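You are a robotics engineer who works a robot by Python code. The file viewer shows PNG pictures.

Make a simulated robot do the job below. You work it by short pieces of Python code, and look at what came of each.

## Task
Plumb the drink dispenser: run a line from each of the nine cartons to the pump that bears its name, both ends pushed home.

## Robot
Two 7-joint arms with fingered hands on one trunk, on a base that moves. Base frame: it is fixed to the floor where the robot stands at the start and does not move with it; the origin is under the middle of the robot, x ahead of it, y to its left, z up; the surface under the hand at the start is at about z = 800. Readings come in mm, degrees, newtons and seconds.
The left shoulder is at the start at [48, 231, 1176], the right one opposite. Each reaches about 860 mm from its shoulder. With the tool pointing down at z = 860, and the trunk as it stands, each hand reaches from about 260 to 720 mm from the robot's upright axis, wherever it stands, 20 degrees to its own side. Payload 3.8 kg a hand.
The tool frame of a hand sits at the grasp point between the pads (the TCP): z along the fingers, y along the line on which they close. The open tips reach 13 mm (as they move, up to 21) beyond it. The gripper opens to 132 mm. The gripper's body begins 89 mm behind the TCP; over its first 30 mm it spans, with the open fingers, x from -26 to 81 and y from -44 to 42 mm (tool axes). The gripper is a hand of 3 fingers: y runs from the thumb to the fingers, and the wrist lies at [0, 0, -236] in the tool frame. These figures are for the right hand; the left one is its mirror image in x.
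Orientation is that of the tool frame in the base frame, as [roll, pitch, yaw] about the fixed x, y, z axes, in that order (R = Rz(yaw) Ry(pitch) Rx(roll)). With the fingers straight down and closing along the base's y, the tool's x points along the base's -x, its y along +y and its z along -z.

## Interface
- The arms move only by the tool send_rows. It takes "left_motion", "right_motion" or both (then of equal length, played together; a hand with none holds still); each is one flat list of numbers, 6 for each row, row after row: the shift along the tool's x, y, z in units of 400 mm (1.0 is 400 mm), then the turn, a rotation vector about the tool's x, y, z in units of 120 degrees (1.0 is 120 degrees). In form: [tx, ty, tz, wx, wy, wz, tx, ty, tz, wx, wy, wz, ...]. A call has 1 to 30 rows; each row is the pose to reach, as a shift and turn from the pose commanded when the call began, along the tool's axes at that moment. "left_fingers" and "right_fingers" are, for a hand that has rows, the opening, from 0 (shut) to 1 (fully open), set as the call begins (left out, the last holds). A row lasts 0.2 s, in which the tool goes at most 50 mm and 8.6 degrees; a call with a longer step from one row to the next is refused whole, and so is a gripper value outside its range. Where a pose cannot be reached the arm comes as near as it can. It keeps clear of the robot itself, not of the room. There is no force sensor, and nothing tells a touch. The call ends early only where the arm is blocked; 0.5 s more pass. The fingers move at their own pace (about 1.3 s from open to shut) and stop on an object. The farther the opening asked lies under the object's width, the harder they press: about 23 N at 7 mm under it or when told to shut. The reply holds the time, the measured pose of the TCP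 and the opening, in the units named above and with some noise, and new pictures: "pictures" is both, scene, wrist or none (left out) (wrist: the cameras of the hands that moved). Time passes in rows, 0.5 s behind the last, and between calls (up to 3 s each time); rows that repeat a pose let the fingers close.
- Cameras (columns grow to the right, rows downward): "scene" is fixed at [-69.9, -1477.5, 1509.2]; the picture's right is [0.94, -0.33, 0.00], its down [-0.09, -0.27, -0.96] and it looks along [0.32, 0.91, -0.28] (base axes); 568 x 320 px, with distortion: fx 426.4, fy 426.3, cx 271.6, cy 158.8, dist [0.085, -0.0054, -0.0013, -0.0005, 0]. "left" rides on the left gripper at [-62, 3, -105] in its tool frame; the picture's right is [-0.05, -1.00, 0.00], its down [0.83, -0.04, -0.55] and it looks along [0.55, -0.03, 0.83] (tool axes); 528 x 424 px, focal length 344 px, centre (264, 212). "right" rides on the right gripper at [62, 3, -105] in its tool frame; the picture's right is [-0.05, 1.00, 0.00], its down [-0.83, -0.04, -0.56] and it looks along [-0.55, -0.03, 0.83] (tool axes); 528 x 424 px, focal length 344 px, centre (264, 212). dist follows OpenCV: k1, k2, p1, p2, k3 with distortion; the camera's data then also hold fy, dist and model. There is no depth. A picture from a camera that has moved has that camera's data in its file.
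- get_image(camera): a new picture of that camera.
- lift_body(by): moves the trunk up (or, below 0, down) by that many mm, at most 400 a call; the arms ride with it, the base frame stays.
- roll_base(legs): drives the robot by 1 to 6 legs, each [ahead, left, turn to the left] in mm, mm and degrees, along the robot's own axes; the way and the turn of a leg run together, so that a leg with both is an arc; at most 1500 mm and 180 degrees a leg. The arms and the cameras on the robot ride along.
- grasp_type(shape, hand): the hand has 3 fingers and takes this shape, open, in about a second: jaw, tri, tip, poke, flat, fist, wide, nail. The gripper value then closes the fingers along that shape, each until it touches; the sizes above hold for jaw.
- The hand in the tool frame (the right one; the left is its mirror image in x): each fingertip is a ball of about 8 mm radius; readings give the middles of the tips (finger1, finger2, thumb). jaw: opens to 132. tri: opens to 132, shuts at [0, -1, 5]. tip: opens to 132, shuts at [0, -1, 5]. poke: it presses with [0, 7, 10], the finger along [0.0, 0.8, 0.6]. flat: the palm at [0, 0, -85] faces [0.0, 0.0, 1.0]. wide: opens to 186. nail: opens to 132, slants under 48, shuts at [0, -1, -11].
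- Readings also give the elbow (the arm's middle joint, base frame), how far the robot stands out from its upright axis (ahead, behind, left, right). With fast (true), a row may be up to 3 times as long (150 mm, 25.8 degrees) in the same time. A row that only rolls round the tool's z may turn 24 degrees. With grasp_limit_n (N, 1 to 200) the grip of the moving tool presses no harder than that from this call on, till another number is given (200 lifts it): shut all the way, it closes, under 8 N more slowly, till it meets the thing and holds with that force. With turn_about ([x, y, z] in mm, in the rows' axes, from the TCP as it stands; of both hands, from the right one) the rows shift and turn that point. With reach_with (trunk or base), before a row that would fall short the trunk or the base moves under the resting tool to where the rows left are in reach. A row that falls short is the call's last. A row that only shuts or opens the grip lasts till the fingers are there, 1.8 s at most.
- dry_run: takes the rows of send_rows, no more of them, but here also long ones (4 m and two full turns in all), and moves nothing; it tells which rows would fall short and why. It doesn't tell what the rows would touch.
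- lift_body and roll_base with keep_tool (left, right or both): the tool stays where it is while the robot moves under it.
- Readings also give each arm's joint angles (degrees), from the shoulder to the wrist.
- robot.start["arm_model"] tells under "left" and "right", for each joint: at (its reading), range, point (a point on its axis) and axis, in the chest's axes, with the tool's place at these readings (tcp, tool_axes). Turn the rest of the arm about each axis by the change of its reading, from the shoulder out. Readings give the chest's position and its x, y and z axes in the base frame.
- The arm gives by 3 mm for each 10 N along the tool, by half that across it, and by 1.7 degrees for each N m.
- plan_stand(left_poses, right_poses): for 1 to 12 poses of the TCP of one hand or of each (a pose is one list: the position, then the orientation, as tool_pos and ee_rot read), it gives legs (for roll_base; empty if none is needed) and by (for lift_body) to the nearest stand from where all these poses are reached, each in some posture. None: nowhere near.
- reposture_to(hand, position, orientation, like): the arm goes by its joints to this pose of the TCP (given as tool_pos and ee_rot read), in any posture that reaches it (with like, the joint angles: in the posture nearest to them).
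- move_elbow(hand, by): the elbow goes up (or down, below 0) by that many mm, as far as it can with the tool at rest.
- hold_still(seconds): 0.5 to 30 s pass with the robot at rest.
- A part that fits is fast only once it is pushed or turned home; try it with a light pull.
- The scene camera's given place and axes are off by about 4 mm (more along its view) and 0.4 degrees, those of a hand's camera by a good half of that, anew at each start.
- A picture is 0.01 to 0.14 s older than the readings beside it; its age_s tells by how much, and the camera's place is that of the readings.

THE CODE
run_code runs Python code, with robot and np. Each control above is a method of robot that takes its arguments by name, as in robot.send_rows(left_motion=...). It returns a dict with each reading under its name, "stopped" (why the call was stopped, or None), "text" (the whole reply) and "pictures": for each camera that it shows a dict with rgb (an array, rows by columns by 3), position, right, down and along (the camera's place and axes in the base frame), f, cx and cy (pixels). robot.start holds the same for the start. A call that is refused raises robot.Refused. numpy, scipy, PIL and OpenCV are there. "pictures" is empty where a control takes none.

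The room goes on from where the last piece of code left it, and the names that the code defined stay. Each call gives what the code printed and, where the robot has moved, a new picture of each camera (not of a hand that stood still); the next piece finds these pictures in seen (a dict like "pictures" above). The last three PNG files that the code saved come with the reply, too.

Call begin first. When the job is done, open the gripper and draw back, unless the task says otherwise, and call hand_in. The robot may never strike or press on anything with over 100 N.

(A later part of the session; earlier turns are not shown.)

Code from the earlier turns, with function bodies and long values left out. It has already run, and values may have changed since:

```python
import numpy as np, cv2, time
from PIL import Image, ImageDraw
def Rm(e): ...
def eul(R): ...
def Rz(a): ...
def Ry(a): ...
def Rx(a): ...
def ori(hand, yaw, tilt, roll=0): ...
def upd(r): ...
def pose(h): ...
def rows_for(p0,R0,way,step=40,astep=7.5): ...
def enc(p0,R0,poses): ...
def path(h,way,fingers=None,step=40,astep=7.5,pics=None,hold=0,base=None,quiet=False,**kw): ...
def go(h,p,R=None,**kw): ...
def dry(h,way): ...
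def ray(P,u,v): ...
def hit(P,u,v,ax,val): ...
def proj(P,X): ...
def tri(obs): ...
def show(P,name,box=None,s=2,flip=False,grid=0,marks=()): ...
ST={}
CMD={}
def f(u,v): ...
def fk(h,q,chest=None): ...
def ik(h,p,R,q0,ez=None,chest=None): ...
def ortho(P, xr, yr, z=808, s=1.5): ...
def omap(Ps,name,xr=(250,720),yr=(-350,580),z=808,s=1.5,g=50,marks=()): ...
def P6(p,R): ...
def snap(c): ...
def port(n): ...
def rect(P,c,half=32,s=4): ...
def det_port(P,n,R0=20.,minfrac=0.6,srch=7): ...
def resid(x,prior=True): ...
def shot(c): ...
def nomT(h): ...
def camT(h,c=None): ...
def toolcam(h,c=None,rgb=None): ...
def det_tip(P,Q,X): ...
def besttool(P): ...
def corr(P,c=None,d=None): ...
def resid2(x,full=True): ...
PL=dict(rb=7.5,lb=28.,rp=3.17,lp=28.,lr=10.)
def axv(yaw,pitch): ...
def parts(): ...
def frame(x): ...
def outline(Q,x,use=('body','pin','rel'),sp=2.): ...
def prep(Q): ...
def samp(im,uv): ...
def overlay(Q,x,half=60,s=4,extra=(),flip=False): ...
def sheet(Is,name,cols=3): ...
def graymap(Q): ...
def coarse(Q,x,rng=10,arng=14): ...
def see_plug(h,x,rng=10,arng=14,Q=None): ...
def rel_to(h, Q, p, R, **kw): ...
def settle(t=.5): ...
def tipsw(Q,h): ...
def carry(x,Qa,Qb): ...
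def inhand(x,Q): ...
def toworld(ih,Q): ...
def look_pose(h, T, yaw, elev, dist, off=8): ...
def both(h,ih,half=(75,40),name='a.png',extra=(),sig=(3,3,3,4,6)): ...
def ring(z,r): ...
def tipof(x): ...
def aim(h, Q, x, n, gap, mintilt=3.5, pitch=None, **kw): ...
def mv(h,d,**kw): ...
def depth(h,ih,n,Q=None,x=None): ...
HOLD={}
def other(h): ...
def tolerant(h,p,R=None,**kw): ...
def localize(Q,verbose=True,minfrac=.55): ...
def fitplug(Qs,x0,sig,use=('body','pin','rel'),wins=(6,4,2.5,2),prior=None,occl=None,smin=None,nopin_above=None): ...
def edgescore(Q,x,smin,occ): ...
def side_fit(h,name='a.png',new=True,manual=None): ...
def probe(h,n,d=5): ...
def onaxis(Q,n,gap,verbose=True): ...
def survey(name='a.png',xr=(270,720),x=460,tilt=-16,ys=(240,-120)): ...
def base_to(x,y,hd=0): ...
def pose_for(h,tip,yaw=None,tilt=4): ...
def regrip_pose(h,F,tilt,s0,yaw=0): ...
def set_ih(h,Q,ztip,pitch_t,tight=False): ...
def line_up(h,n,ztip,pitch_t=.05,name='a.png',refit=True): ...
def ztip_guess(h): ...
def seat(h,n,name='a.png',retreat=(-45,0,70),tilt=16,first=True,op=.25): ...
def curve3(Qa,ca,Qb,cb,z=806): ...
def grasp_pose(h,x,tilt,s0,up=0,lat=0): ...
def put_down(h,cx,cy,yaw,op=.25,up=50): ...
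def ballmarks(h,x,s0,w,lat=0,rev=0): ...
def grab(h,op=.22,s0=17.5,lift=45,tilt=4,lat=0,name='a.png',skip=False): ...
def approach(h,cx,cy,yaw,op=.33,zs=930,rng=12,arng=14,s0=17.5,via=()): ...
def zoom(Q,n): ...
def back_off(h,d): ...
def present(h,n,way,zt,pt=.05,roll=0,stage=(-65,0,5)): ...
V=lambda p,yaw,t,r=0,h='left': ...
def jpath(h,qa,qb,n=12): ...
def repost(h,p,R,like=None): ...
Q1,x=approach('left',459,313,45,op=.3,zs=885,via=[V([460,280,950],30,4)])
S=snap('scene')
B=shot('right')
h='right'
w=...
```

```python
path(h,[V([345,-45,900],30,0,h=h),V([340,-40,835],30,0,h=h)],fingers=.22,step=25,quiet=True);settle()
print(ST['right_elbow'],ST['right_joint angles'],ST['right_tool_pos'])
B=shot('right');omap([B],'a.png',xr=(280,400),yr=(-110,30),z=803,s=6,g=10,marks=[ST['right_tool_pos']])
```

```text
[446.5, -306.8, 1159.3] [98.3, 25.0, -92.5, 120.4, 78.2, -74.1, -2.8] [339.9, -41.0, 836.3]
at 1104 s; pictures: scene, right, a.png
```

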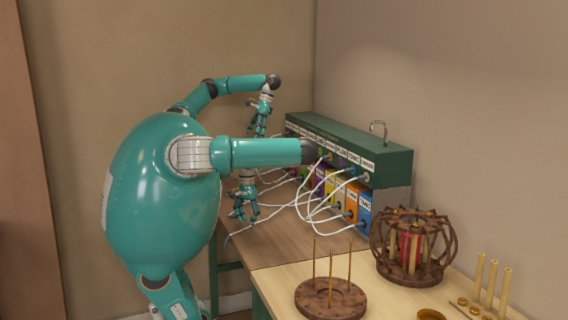

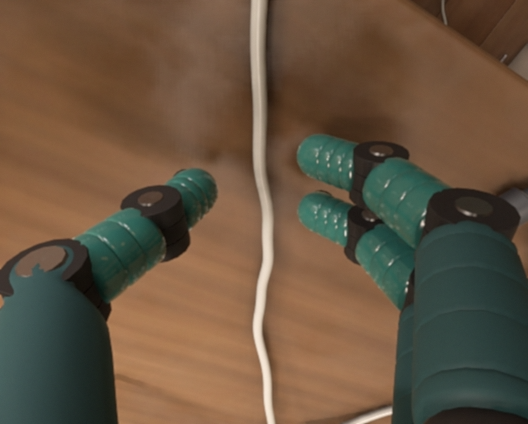

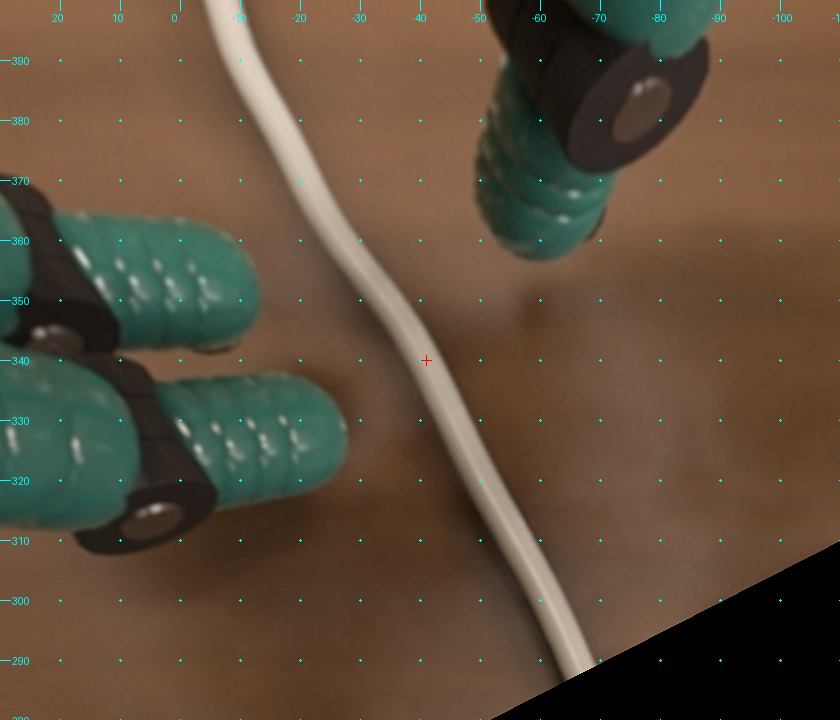

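```python
go(h,[340,-40,812.3],step=6);go(h,CMD[h][0],fingers=0,hold=5,grasp_limit_n=8);print(ST['right_fingertips'])
B0=shot('right')
path(h,[V([385,-75,812.3],42,0,h=h)],step=6,astep=3);settle();print(ST['right_fingertips'])
B=shot('right');S=snap('scene');show(S,'b.png',(195,180,295,260),8);show(B0,'a.png',(130,0,400,300),3)
```

```text
right at [340.5 -40.1 815.3] err [ 0.5 -0.1  3. ] ang 0.20 w 27.5 t 1104.9
right at [340.4 -39.  815.9] err [0.4 1.  3.6] ang 0.24 w 0.1 t 1106.6
[[12.1, 6.5, 7.4], [-12.1, 4.5, 6.9], [-0.4, -8.1, 6.2]]
right at [383.7 -72.8 815.6] err [-1.3  2.2  3.3] ang 0.41 w 0.1 t 1109.5
[[12.4, 4.0, 5.5], [-12.2, 3.8, 6.3], [0.1, -5.6, 4.9]]
at 1110 s; pictures: scene, right, b.png, a.png
```

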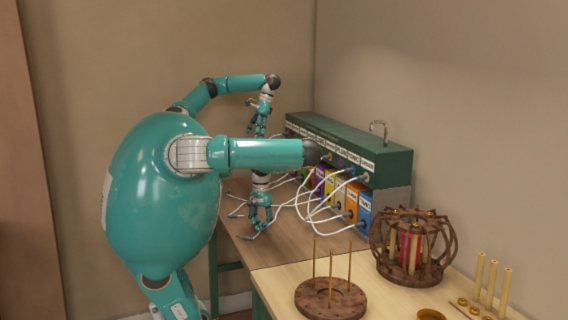

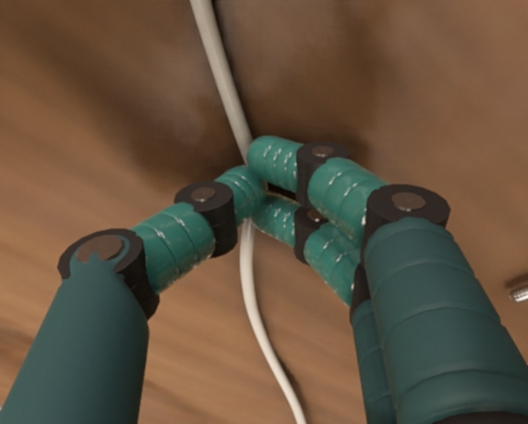

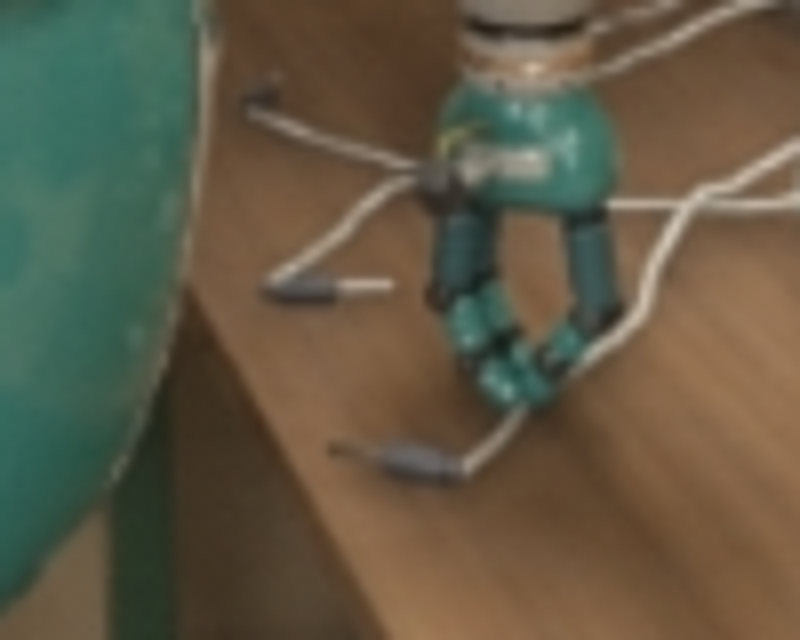

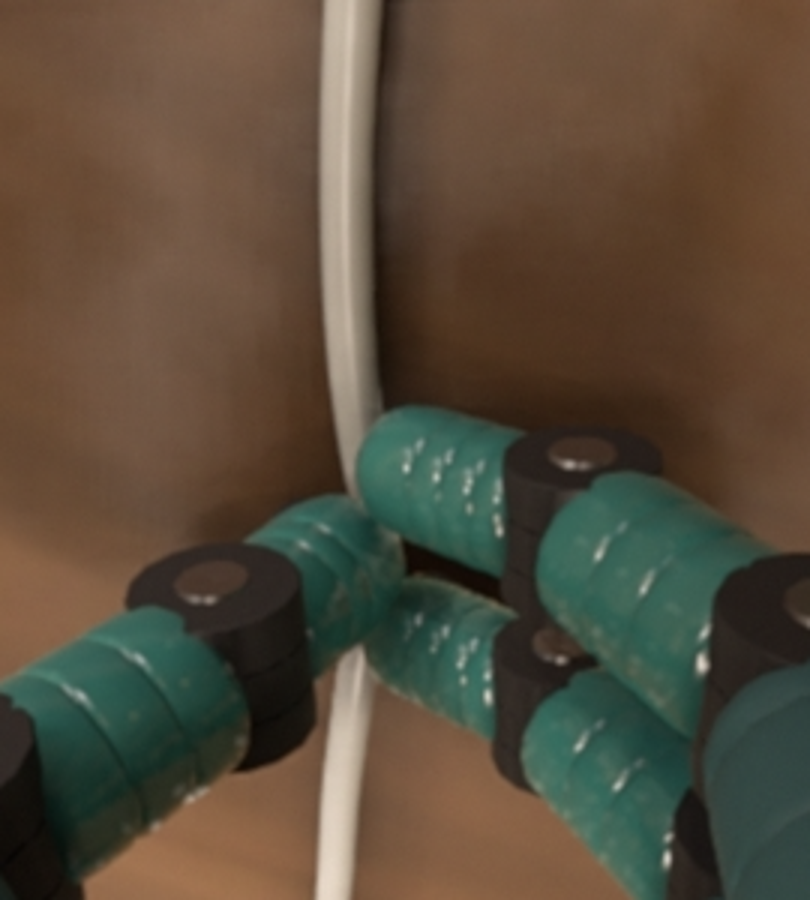

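```python
w=[V([440,-130,812.8],65,0,h=h),V([475,-165,812.8],80,0,h=h),V([470,-110,812.8],75,0,h=h)]
print(dry(h,w).split('\n')[0])
Is=[]
for k in w[:2]:
    path(h,[k],step=6,astep=3);S=snap('scene');Is.append(Image.fromarray(S['rgb'][170:260,205:335]).resize((650,450),Image.BICUBIC))
sheet(Is,'b.png');print(ST['right_elbow'])
```

```text
every row is in reach
right at [ 439.3 -128.9  814.8] err [-0.7  1.1  2. ] ang 0.50 w 0.1 t 1112.9
right at [ 474.5 -166.2  815.8] err [-0.5 -1.2  3. ] ang 0.32 w 0.1 t 1115.0
[424.5, -423.9, 1190.8]
at 1115 s; pictures: scene, right, b.png
```

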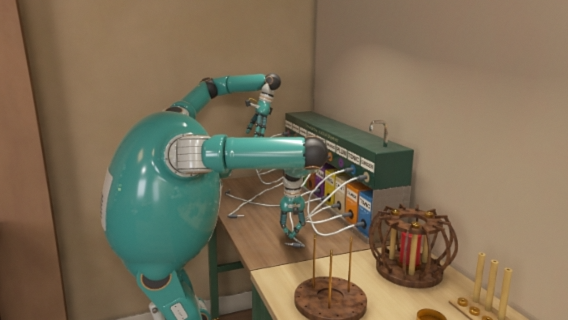

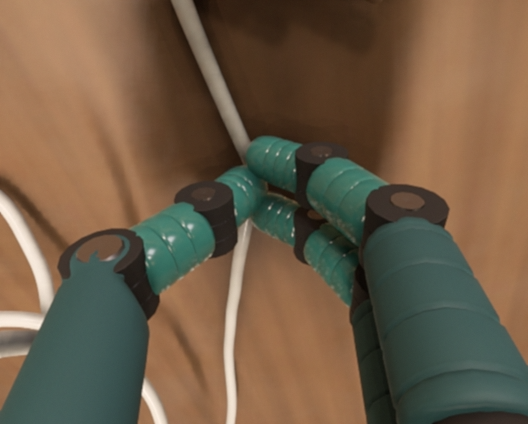

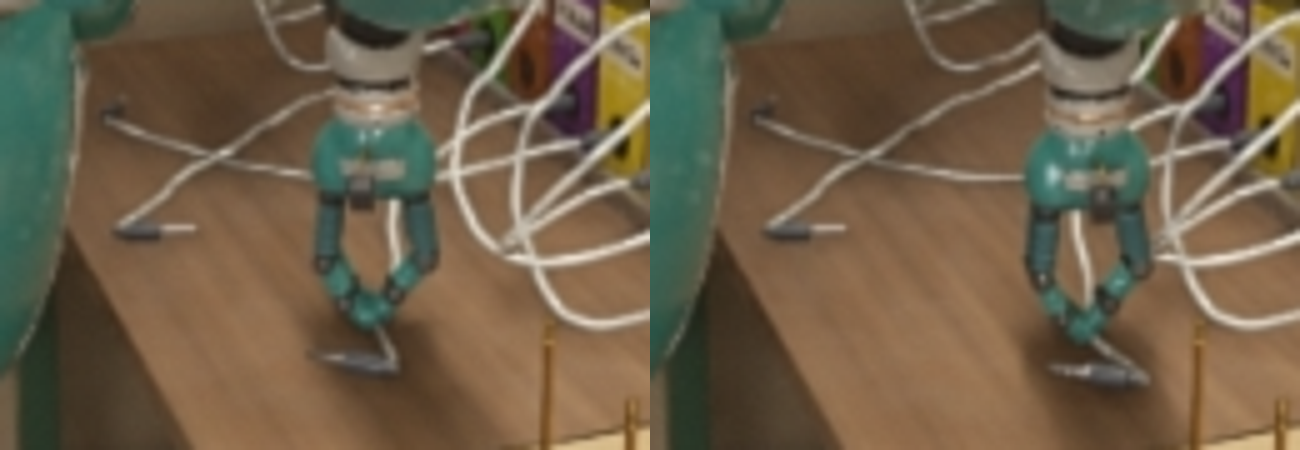

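```python
Is=[]
for k in [V([462,-120,812.8],72,0,h=h),V([440,-80,812.8],62,0,h=h)]:
    path(h,[k],step=6,astep=3);S=snap('scene');Is.append(Image.fromarray(S['rgb'][170:260,205:335]).resize((650,450),Image.BICUBIC))
sheet(Is,'b.png');print(ST['right_elbow'])
```

```text
right at [ 462.5 -122.   815.1] err [ 0.5 -2.   2.3] ang 0.14 w 0.1 t 1117.1
right at [440.5 -82.  815.6] err [ 0.5 -2.   2.8] ang 0.30 w 0.1 t 1119.5
[442.3, -354.4, 1177.2]
at 1119 s; pictures: scene, right, b.png
```

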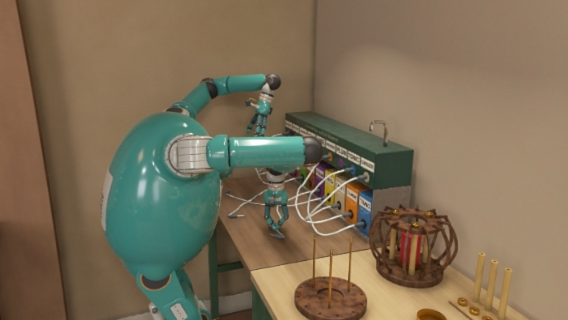

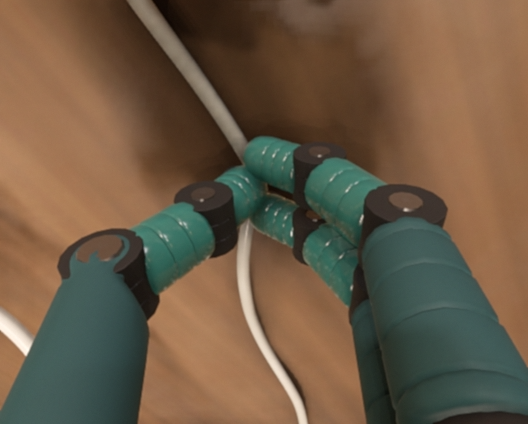

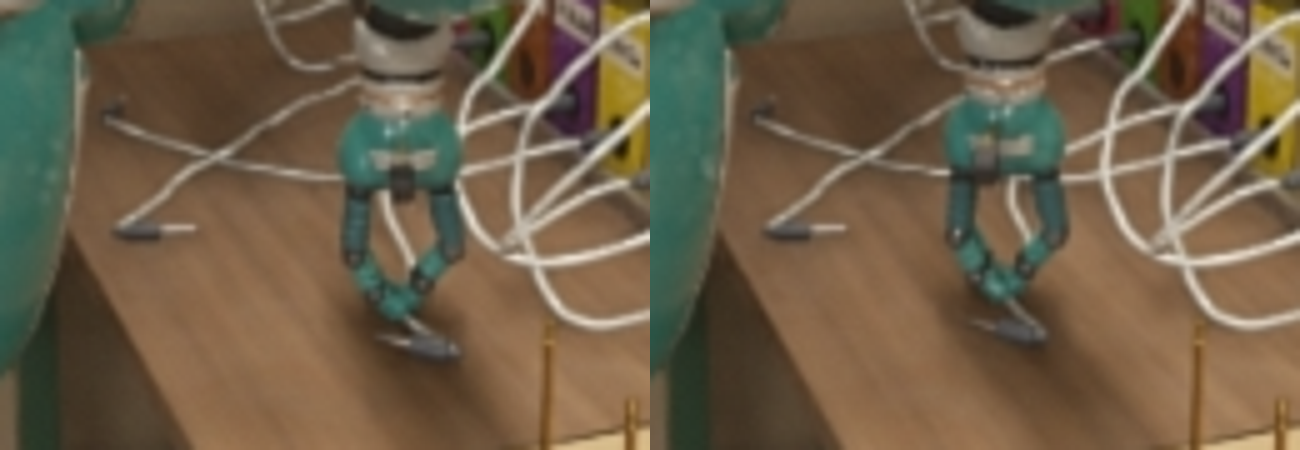

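```python
go(h,CMD[h][0],fingers=.25,hold=3,quiet=True,grasp_limit_n=200)
mv(h,[0,0,40],step=10,quiet=True)
path(h,[V([420,-130,960],20,-15,h=h),V([410,-140,980],0,-22,h=h)],step=25,quiet=True,fingers=1);settle()
B=shot('right');omap([B],'a.png',xr=(260,560),yr=(-280,80),z=806,s=3.2,g=20)
```

```text
at 1125 s; pictures: scene, right, a.png
```

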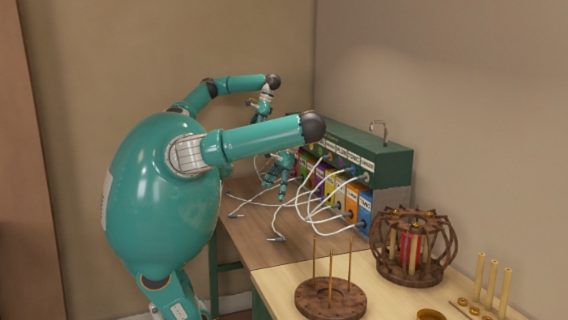

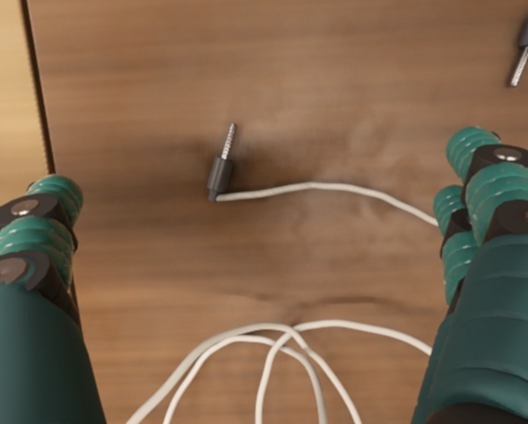

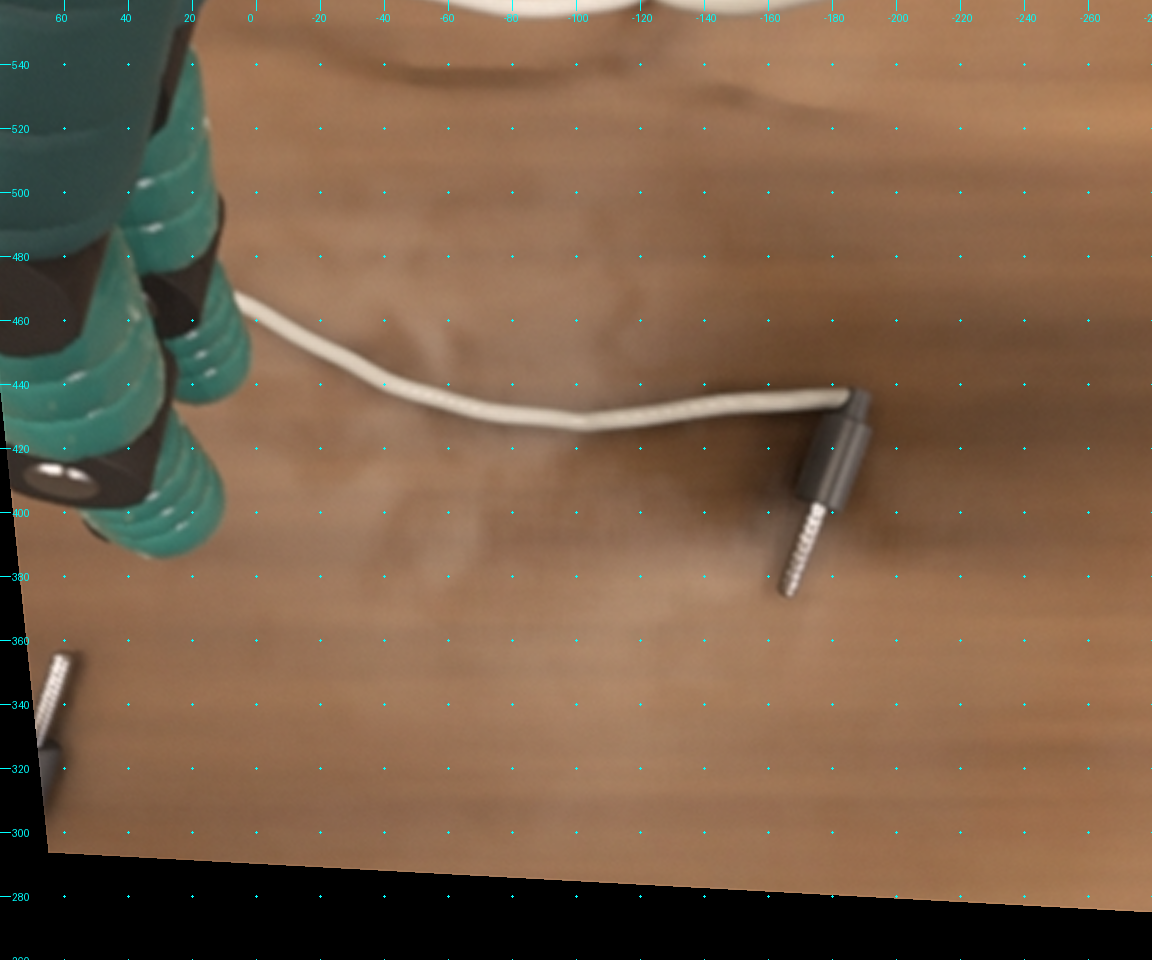

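```python
VR=lambda p,yaw,t,r=0:V(p,yaw,t,r,h='right')
for y0 in (-200,-150,-125):
    pre=[VR([420,-180,930],-70,4),VR([420,-180,900],max(y0,-140),4),VR([417,-182,860],y0,4),VR([417,-182,812],y0,4),VR([417,-182,860],y0,4)]
    post=[VR([430,-200,900],-120,4),VR([460,-190,960],-60,4),VR([520,-120,1030],-15,4),VR([600,-67,1045],0,4),VR([690,-67,1040],0,4),VR([700,-67,1037],0,16)]
    print(y0,dry(h,pre+post).split('\n')[0])
print(ST['right_joint angles'])
```

```text
-200 every row is in reach
-150 every row is in reach
-125 every row is in reach
[109.6, 50.4, -88.8, 108.7, 123.3, -81.7, -15.2]
at 1125 s; pictures: scene
```

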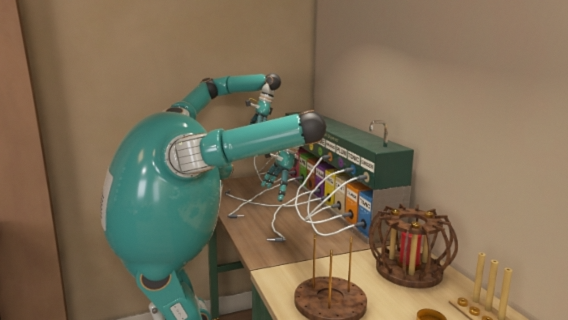

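```python
Q1,x=approach('right',414,-181,-200,op=.3,zs=890,via=[VR([420,-180,930],-70,4),VR([420,-180,900],-140,4)])
sheet([overlay(Q1,x,110,2.6)],'b.png');print(ST['right_joint angles'],ST['right_elbow'])
```

```text
!! stopped None err [ 1.98 -0.92 12.27] 0.6708197802175306
t: 1132.0
left_tool_pos: [450.1, 232.5, 1101.3]
left_ee_rot: [180.0, 22.0, -0.1]
left_width: 131.7
left_shape: jaw
left_fingertips: [[-11.7, 74.4, 5.3], [12.3, 74.0, 5.0], [0.4, -74.3, 4.0]]
left_joint angles: [105.5, 81.2, -75.4, 100.4, 124.0, -111.7, -42.5]
left_elbow: [305.2, 417.2, 1280.4]
right_tool_pos: [419.4, -183.7, 871.1]
right_ee_rot: [179.7, 4.6, -20.0]
right_width: 39.0
right_shape: jaw
right_fingertips: [[12.2, 28.7, 5.4], [-12.4, 27.8, 5.2], [0.1, -29.4, 4.8]]
right_joint angles: [140.6, 31.3, -146.2, 122.7, 130.6, -20.5, 173.4]
right_elbow: [381.4, -293.4, 1381.5]
right hand out of reach, approached as far as the arm can: row 14 (row 14: joint 3, 7 at its end (1 is at the shoulder); short by 12.0 mm and 1.0 degrees)
right joints allow a turn about the tool's z of: [0.0, -360.0]
trunk travel left (down, up): [-463.0, 19.0]
robot x, y, heading: [79.1, -67.7, 0.1]
stands out: [521.0, 280.0, 558.0, 297.0]
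chest position: [78.8, -71.1, 1167.9]
chest axes: [[0.9777, -0.0001, -0.2101], [0.0001, 1.0, 0.0002], [0.2101, -0.0002, 0.9777]]
Traceback (most recent call last):
  File "code145", line 1, in <module>
    Q1,x=approach('right',414,-181,-200,op=.3,zs=890,via=[VR([420,-180,930],-70,4),VR([420,-180,900],-140,4)])
         ~~~~~~~~^^^^^^^^^^^^^^^^^^^^^^^^^^^^^^^^^^^^^^^^^^^^^^^^^^^^^^^^^^^^^^^^^^^^^^^^^^^^^^^^^^^^^^^^^^^^^
  File "code74", line 8, in approach
    path(h,way,fingers=op,step=35,quiet=True);settle()
    ~~~~^^^^^^^^^^^^^^^^^^^^^^^^^^^^^^^^^^^^^
RuntimeError: move fell short
at 1132 s; pictures: scene, right
```

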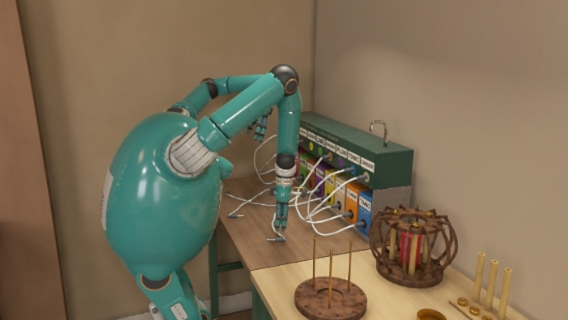

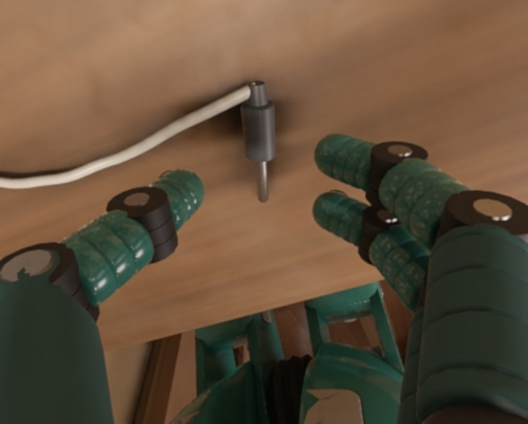

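```python
CMD[h]=pose(h)
path(h,[VR([420,-180,890],-150,0),VR([410,-160,880],-100,0)],step=25,quiet=True,fingers=0);print(ST['right_joint angles'])
J=np.array([436,-187.])
arc=lambda a,r,z:np.r_[J+r*axv(a,0)[:2],z]
path(h,[VR(arc(128,60,840),-100,0),VR(arc(128,60,816.5),-100,0)],step=10,quiet=True);settle();B0=shot(h)
path(h,[VR(arc(a,58,816.5),-100,0) for a in range(140,221,10)],step=6,quiet=True);settle();B1=shot(h)
mv(h,[-5,6,0],step=5,quiet=True);mv(h,[0,0,30],step=10,quiet=True)
go(h,[410,-200,900],ori(h,-110,0),fingers=.6,step=20,quiet=True);settle()
B=shot(h);omap([B],'a.png',xr=(330,500),yr=(-300,-110),z=806,s=4,g=20);print(ST['right_joint angles'])
```

```text
[130.2, 41.2, -126.4, 126.9, 96.3, -39.5, 106.8]
[125.8, 54.8, -120.7, 131.5, 93.5, -49.2, 111.7]
at 1148 s; pictures: scene, right, a.png
```

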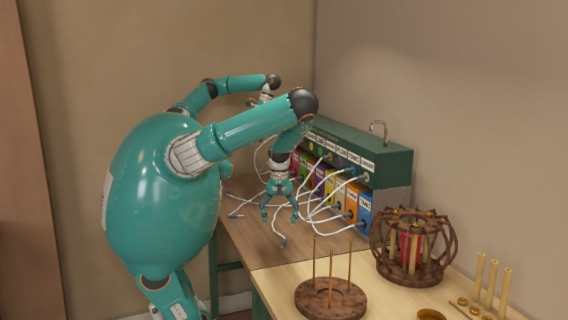

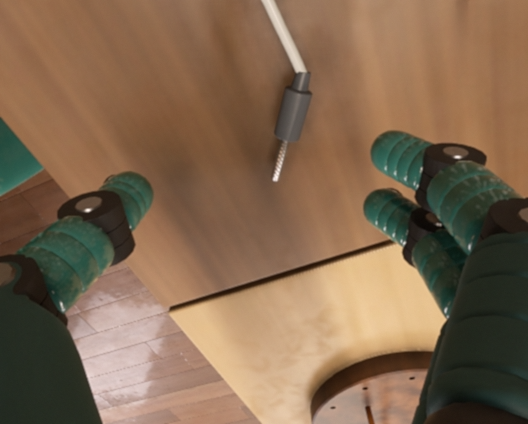

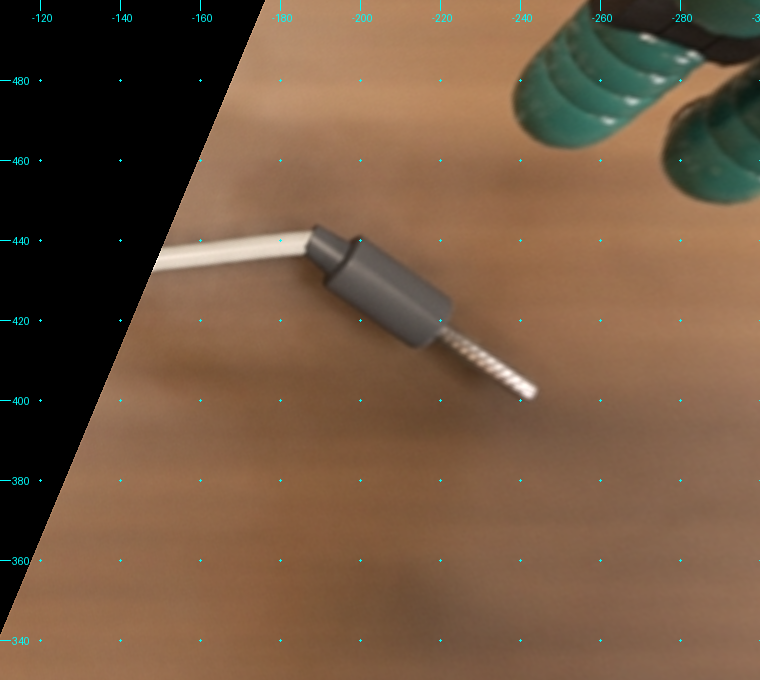

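```python
Q1,x=approach('right',427,-207,-123,op=.3,zs=880)
print(ST['right_joint angles'],ST['right_elbow'])
ih=grab('right',op=.22,s0=17,lift=40)
```

```text
plug [ 419.35 -217.9   807.3  -124.81    0.01] sc 0.86 med 0.33 inl 64/86
[120.0, 48.1, -122.5, 122.6, 94.7, -49.2, 121.1] [406.9, -402.3, 1301.1]
 close [ 419.   -217.99  807.23 -124.02    0.01] med 0.50 inl 57/95
right at [ 428.9 -203.8  813.8] err [-0.36  2.49  0.84] ang 0.26 w 28.9 t 1152.6
right at [ 430.4 -204.7  814.2] err [1.14 1.59 1.24] ang 0.30 w 12.4 t 1154.1
 closed [-16.78  -0.75   7.7 ] [-0.99 -0.1   0.06] tips [[11.4, 14.6, 4.0], [-12.3, 13.3, 5.3], [0.1, -11.5, 2.7]]
 lifted [-16.57  -1.97   8.39] [-0.99 -0.15  0.06] med 0.74 inl 54 w 11.0
 tip z table 9.6 lifted 10.0
at 1156 s; pictures: scene, right, a.png
```

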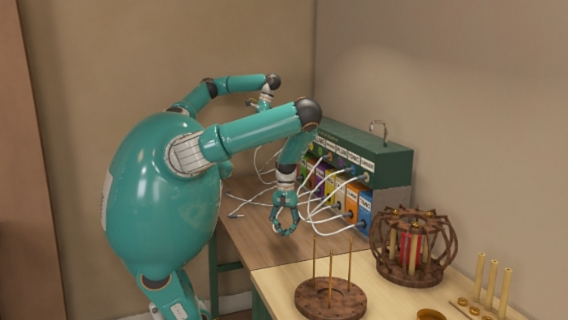

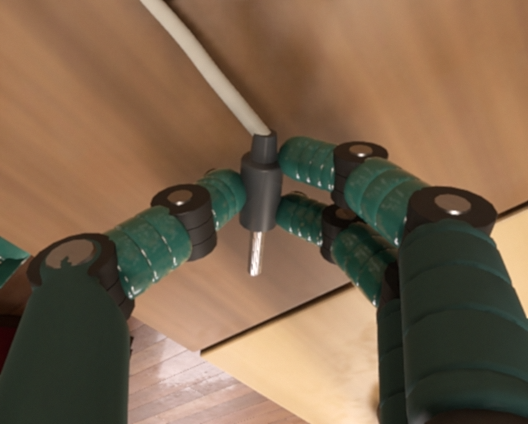

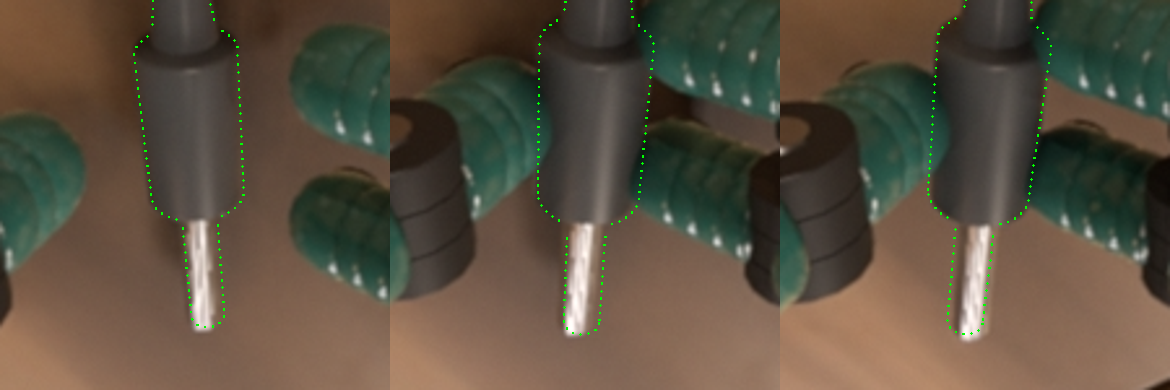

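```python
for k in [VR([435,-190,900],-90,4),VR([460,-160,970],-50,4),VR([520,-110,1035],-15,4)]:
    path(h,[k],step=18,astep=6,quiet=True);print(ST['right_width'],ST['right_fingertips'],ST['right_joint angles'])
    assert ST['right_width']>8
Q=shot(h);x1,inf=fitplug([Q],toworld(HOLD[h]['ih'],Q),[1.5,2,1.5,5,3],wins=(6,4,3,2));i1=inhand(x1,Q);print(i1,i1[0]+PL['lp']*i1[1]);HOLD[h]['ih']=i1
present('right','p2',[],11.0,pt=.055)
```

```text
11.0 [[12.2, 15.1, 4.6], [-12.4, 12.9, 5.0], [-0.6, -12.4, 3.8]] [123.6, 49.7, -117.6, 124.0, 97.9, -54.5, 88.8]
11.6 [[11.8, 15.2, 3.1], [-12.4, 12.9, 5.0], [-0.6, -12.4, 3.8]] [128.0, 51.2, -108.8, 119.9, 106.4, -62.5, 44.6]
11.6 [[11.8, 15.2, 3.1], [-12.4, 12.4, 5.0], [-0.6, -12.4, 3.8]] [127.1, 46.2, -98.7, 102.1, 112.9, -73.0, 0.2]
(array([-17.29,  -1.94,   9.31]), array([-0.99, -0.13,  0.03])) [-45.82  -5.79  10.16]
every row is in reach
right at [ 602.8  -66.3 1042.6] err [-0.62  1.28 -0.89] ang 0.17 w 11.6 t 1162.4
 loc right ['c0', 'c1', 'c5', 'p2'] [0.26 0.25 0.56] res 0.6
 mono tip [-46.06  -5.59   9.98] [-0.99 -0.13  0.01] -> tip [-47.03  -5.68  11.  ] med 0.45
 mono tip [-46.72  -5.7   10.97] [-0.99 -0.13  0.05] -> tip [-46.75  -5.7   11.  ] med 0.52
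 tip-port [-8.39  0.3   1.53] [0.15 0.48]
 loc right ['c0', 'c1', 'c2', 'c3', 'p2'] [0.4  0.08 0.77] res 0.4
 tip-port [-3.87 -0.19  0.68] [0.21 0.38]
 w 11.6 [[11.8, 15.2, 3.1], [-12.5, 12.2, 4.6], [-0.6, -12.4, 3.8]]
at 1167 s; pictures: scene, right, a.png
```

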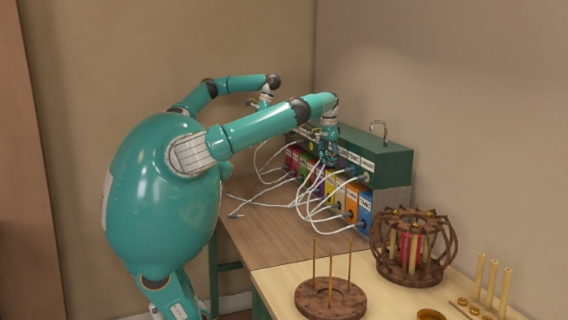

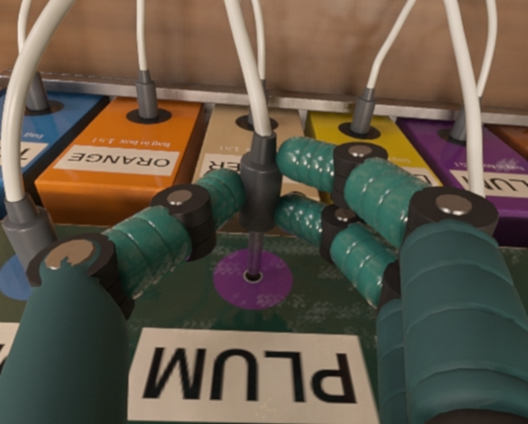

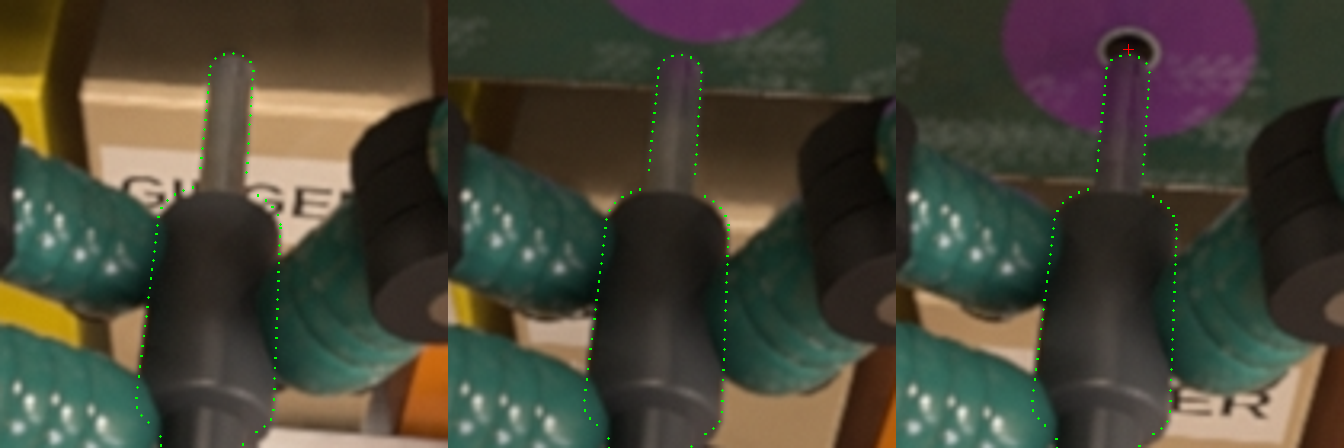

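```python
sheet([probe('right','p2',4.5)],'a.png')
```

```text
right at [ 673.8  -67.7 1038.3] err [-0.59  1.84  0.17] ang 0.47 w 11.6 t 1168.8
 loc right ['c0', 'c1', 'c2', 'c3', 'c4', 'p2'] [-0.42 -0.06  0.51] res 0.8
 commanded 8.4 advanced 8.4 tip-port [ 5.61 -0.31 -0.55] w 11.6
at 1169 s; pictures: scene, right, a.png
```

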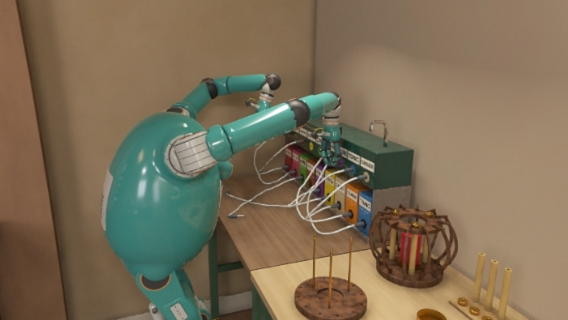

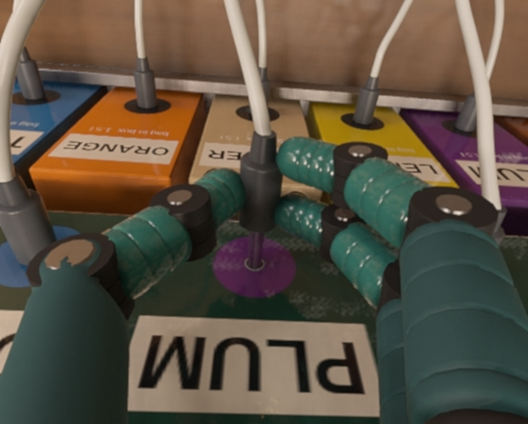

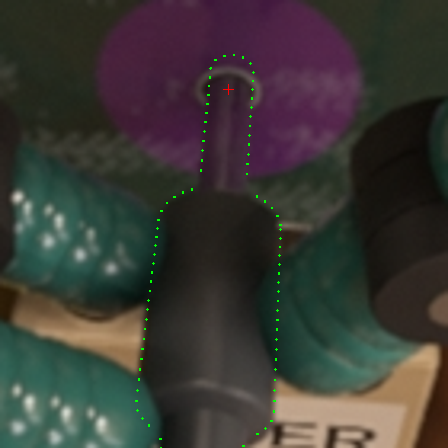

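```python
g=seat('right','p2',retreat=None,name='b.png')
```

```text
depth [17.76  0.59 -0.73]
 gap 12.81 dy -0.02 yaw -0.4 med 0.44 inl 75/105 tool [-27.13  -0.48   7.76]
 gap 12.48 dy -0.06 yaw 0.1 med 0.30 inl 66/86 tool [-38.37   0.4    4.14]
 tips [[12.3, 11.4, 4.7], [-12.4, 13.5, 4.8], [-0.5, -14.4, 4.8]]
   gap 0.75 lag 3.1
   gap 0.19 lag 4.1
   gap 0.23 lag 5.4
   gap -0.17 lag 6.8
 gap 0.22 dy -0.09 yaw 0.2 med 0.27 inl 69/90 tool [-21.46   1.26   5.92]
p2 final gap 0.22
at 1187 s; pictures: scene, right, b.png
```

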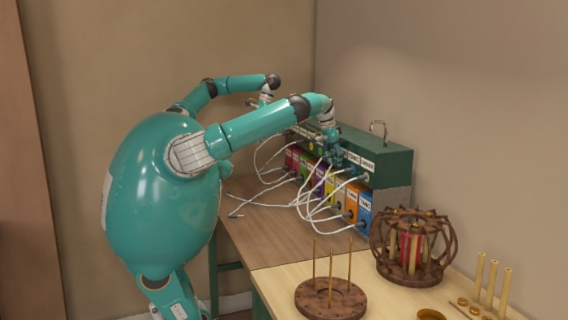

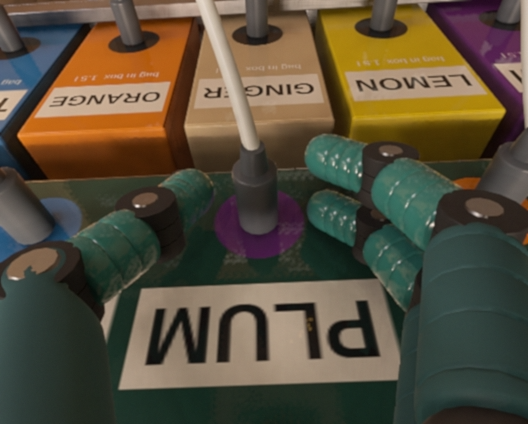

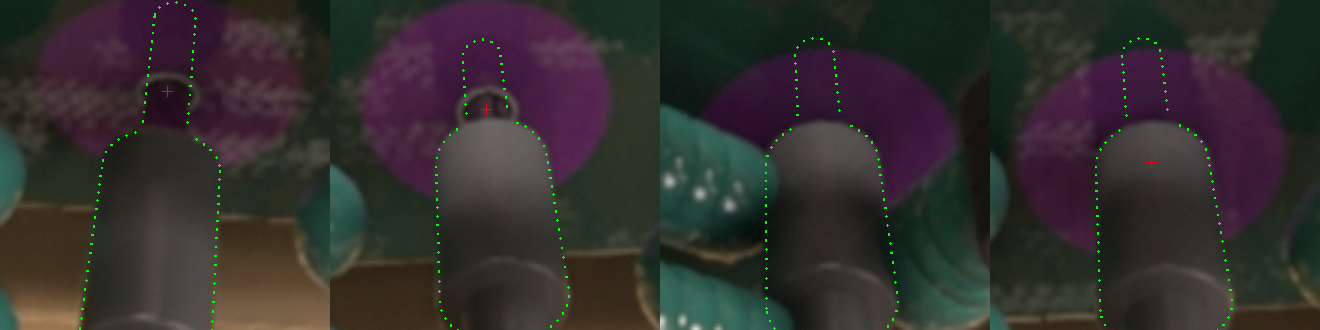

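```python
back_off('right',(-50,0,80));HOLD['right']['roll']=0
path('right',[VR([520,-130,1120],0,0),VR([420,-200,1080],0,-10)],step=30,quiet=True,fingers=1)
S=snap('scene')
for uv in ((66,318),(17,0)): print(hit(S,*uv,1,580))
for p,yaw,t in (([300,280,1000],0,-60),([280,300,950],0,-55),([330,260,1080],0,-70)):
    print(p,yaw,t,dry('left',[V(p,yaw,t)]).split('\n')[0])
for p,yaw,t in (([300,-350,1100],0,-60),([330,-300,1100],0,-70)):
    print(p,yaw,t,dry('right',[VR(p,yaw,t)]).split('\n')[0])
print(ST['left_joint angles'])
```

```text
[-408.74  580.    160.44]
[-399.77  580.   1613.65]
[300, 280, 1000] 0 -60 every row is in reach
[280, 300, 950] 0 -55 every row is in reach
[330, 260, 1080] 0 -70 every row is in reach
[300, -350, 1100] 0 -60 every row is in reach
[330, -300, 1100] 0 -70 every row is in reach
[106.4, 81.3, -76.7, 100.4, 124.2, -111.3, -42.8]
at 1192 s; pictures: scene, right
```

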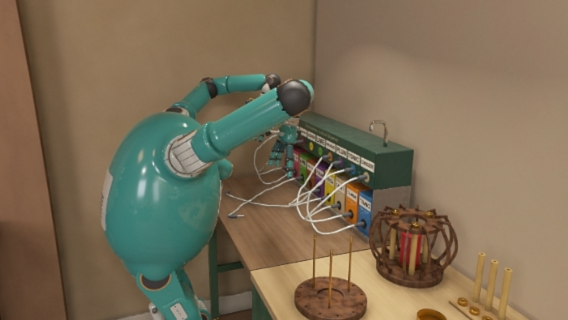

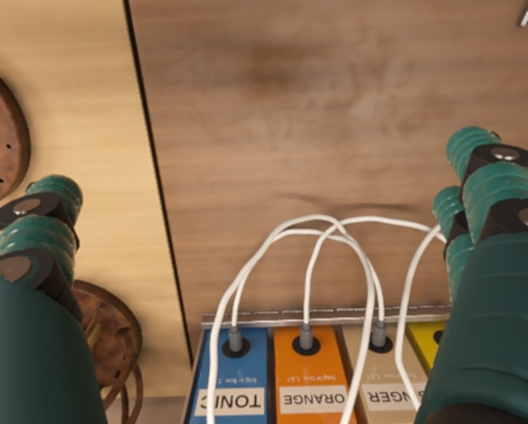

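```python
path('left',[V([380,250,1060],0,-45),V([290,290,1030],0,-62)],step=25,quiet=True);upd(robot.grasp_type(shape='wide',hand='left'))
print(ST['left_joint angles'],ST['left_elbow'],ST['stands out'])
path('right',[VR([380,-280,1120],0,-40),VR([280,-380,1130],0,-62)],step=25,quiet=True);upd(robot.grasp_type(shape='wide',hand='right'))
settle();A=shot('left');B=shot('right');show(A,'a.png',None,2.2,True);show(B,'b.png',None,2.2,True)
omap([A],'c.png',xr=(-1200,300),yr=(-600,700),z=0,s=.7,g=100)
```

```text
[99.2, 88.3, -102.3, 110.9, 136.3, -115.4, -49.9] [271.1, 443.2, 1258.1] [475.0, 280.0, 592.0, 474.0]
at 1199 s; pictures: scene, right, left, a.png, b.png, c.png
```

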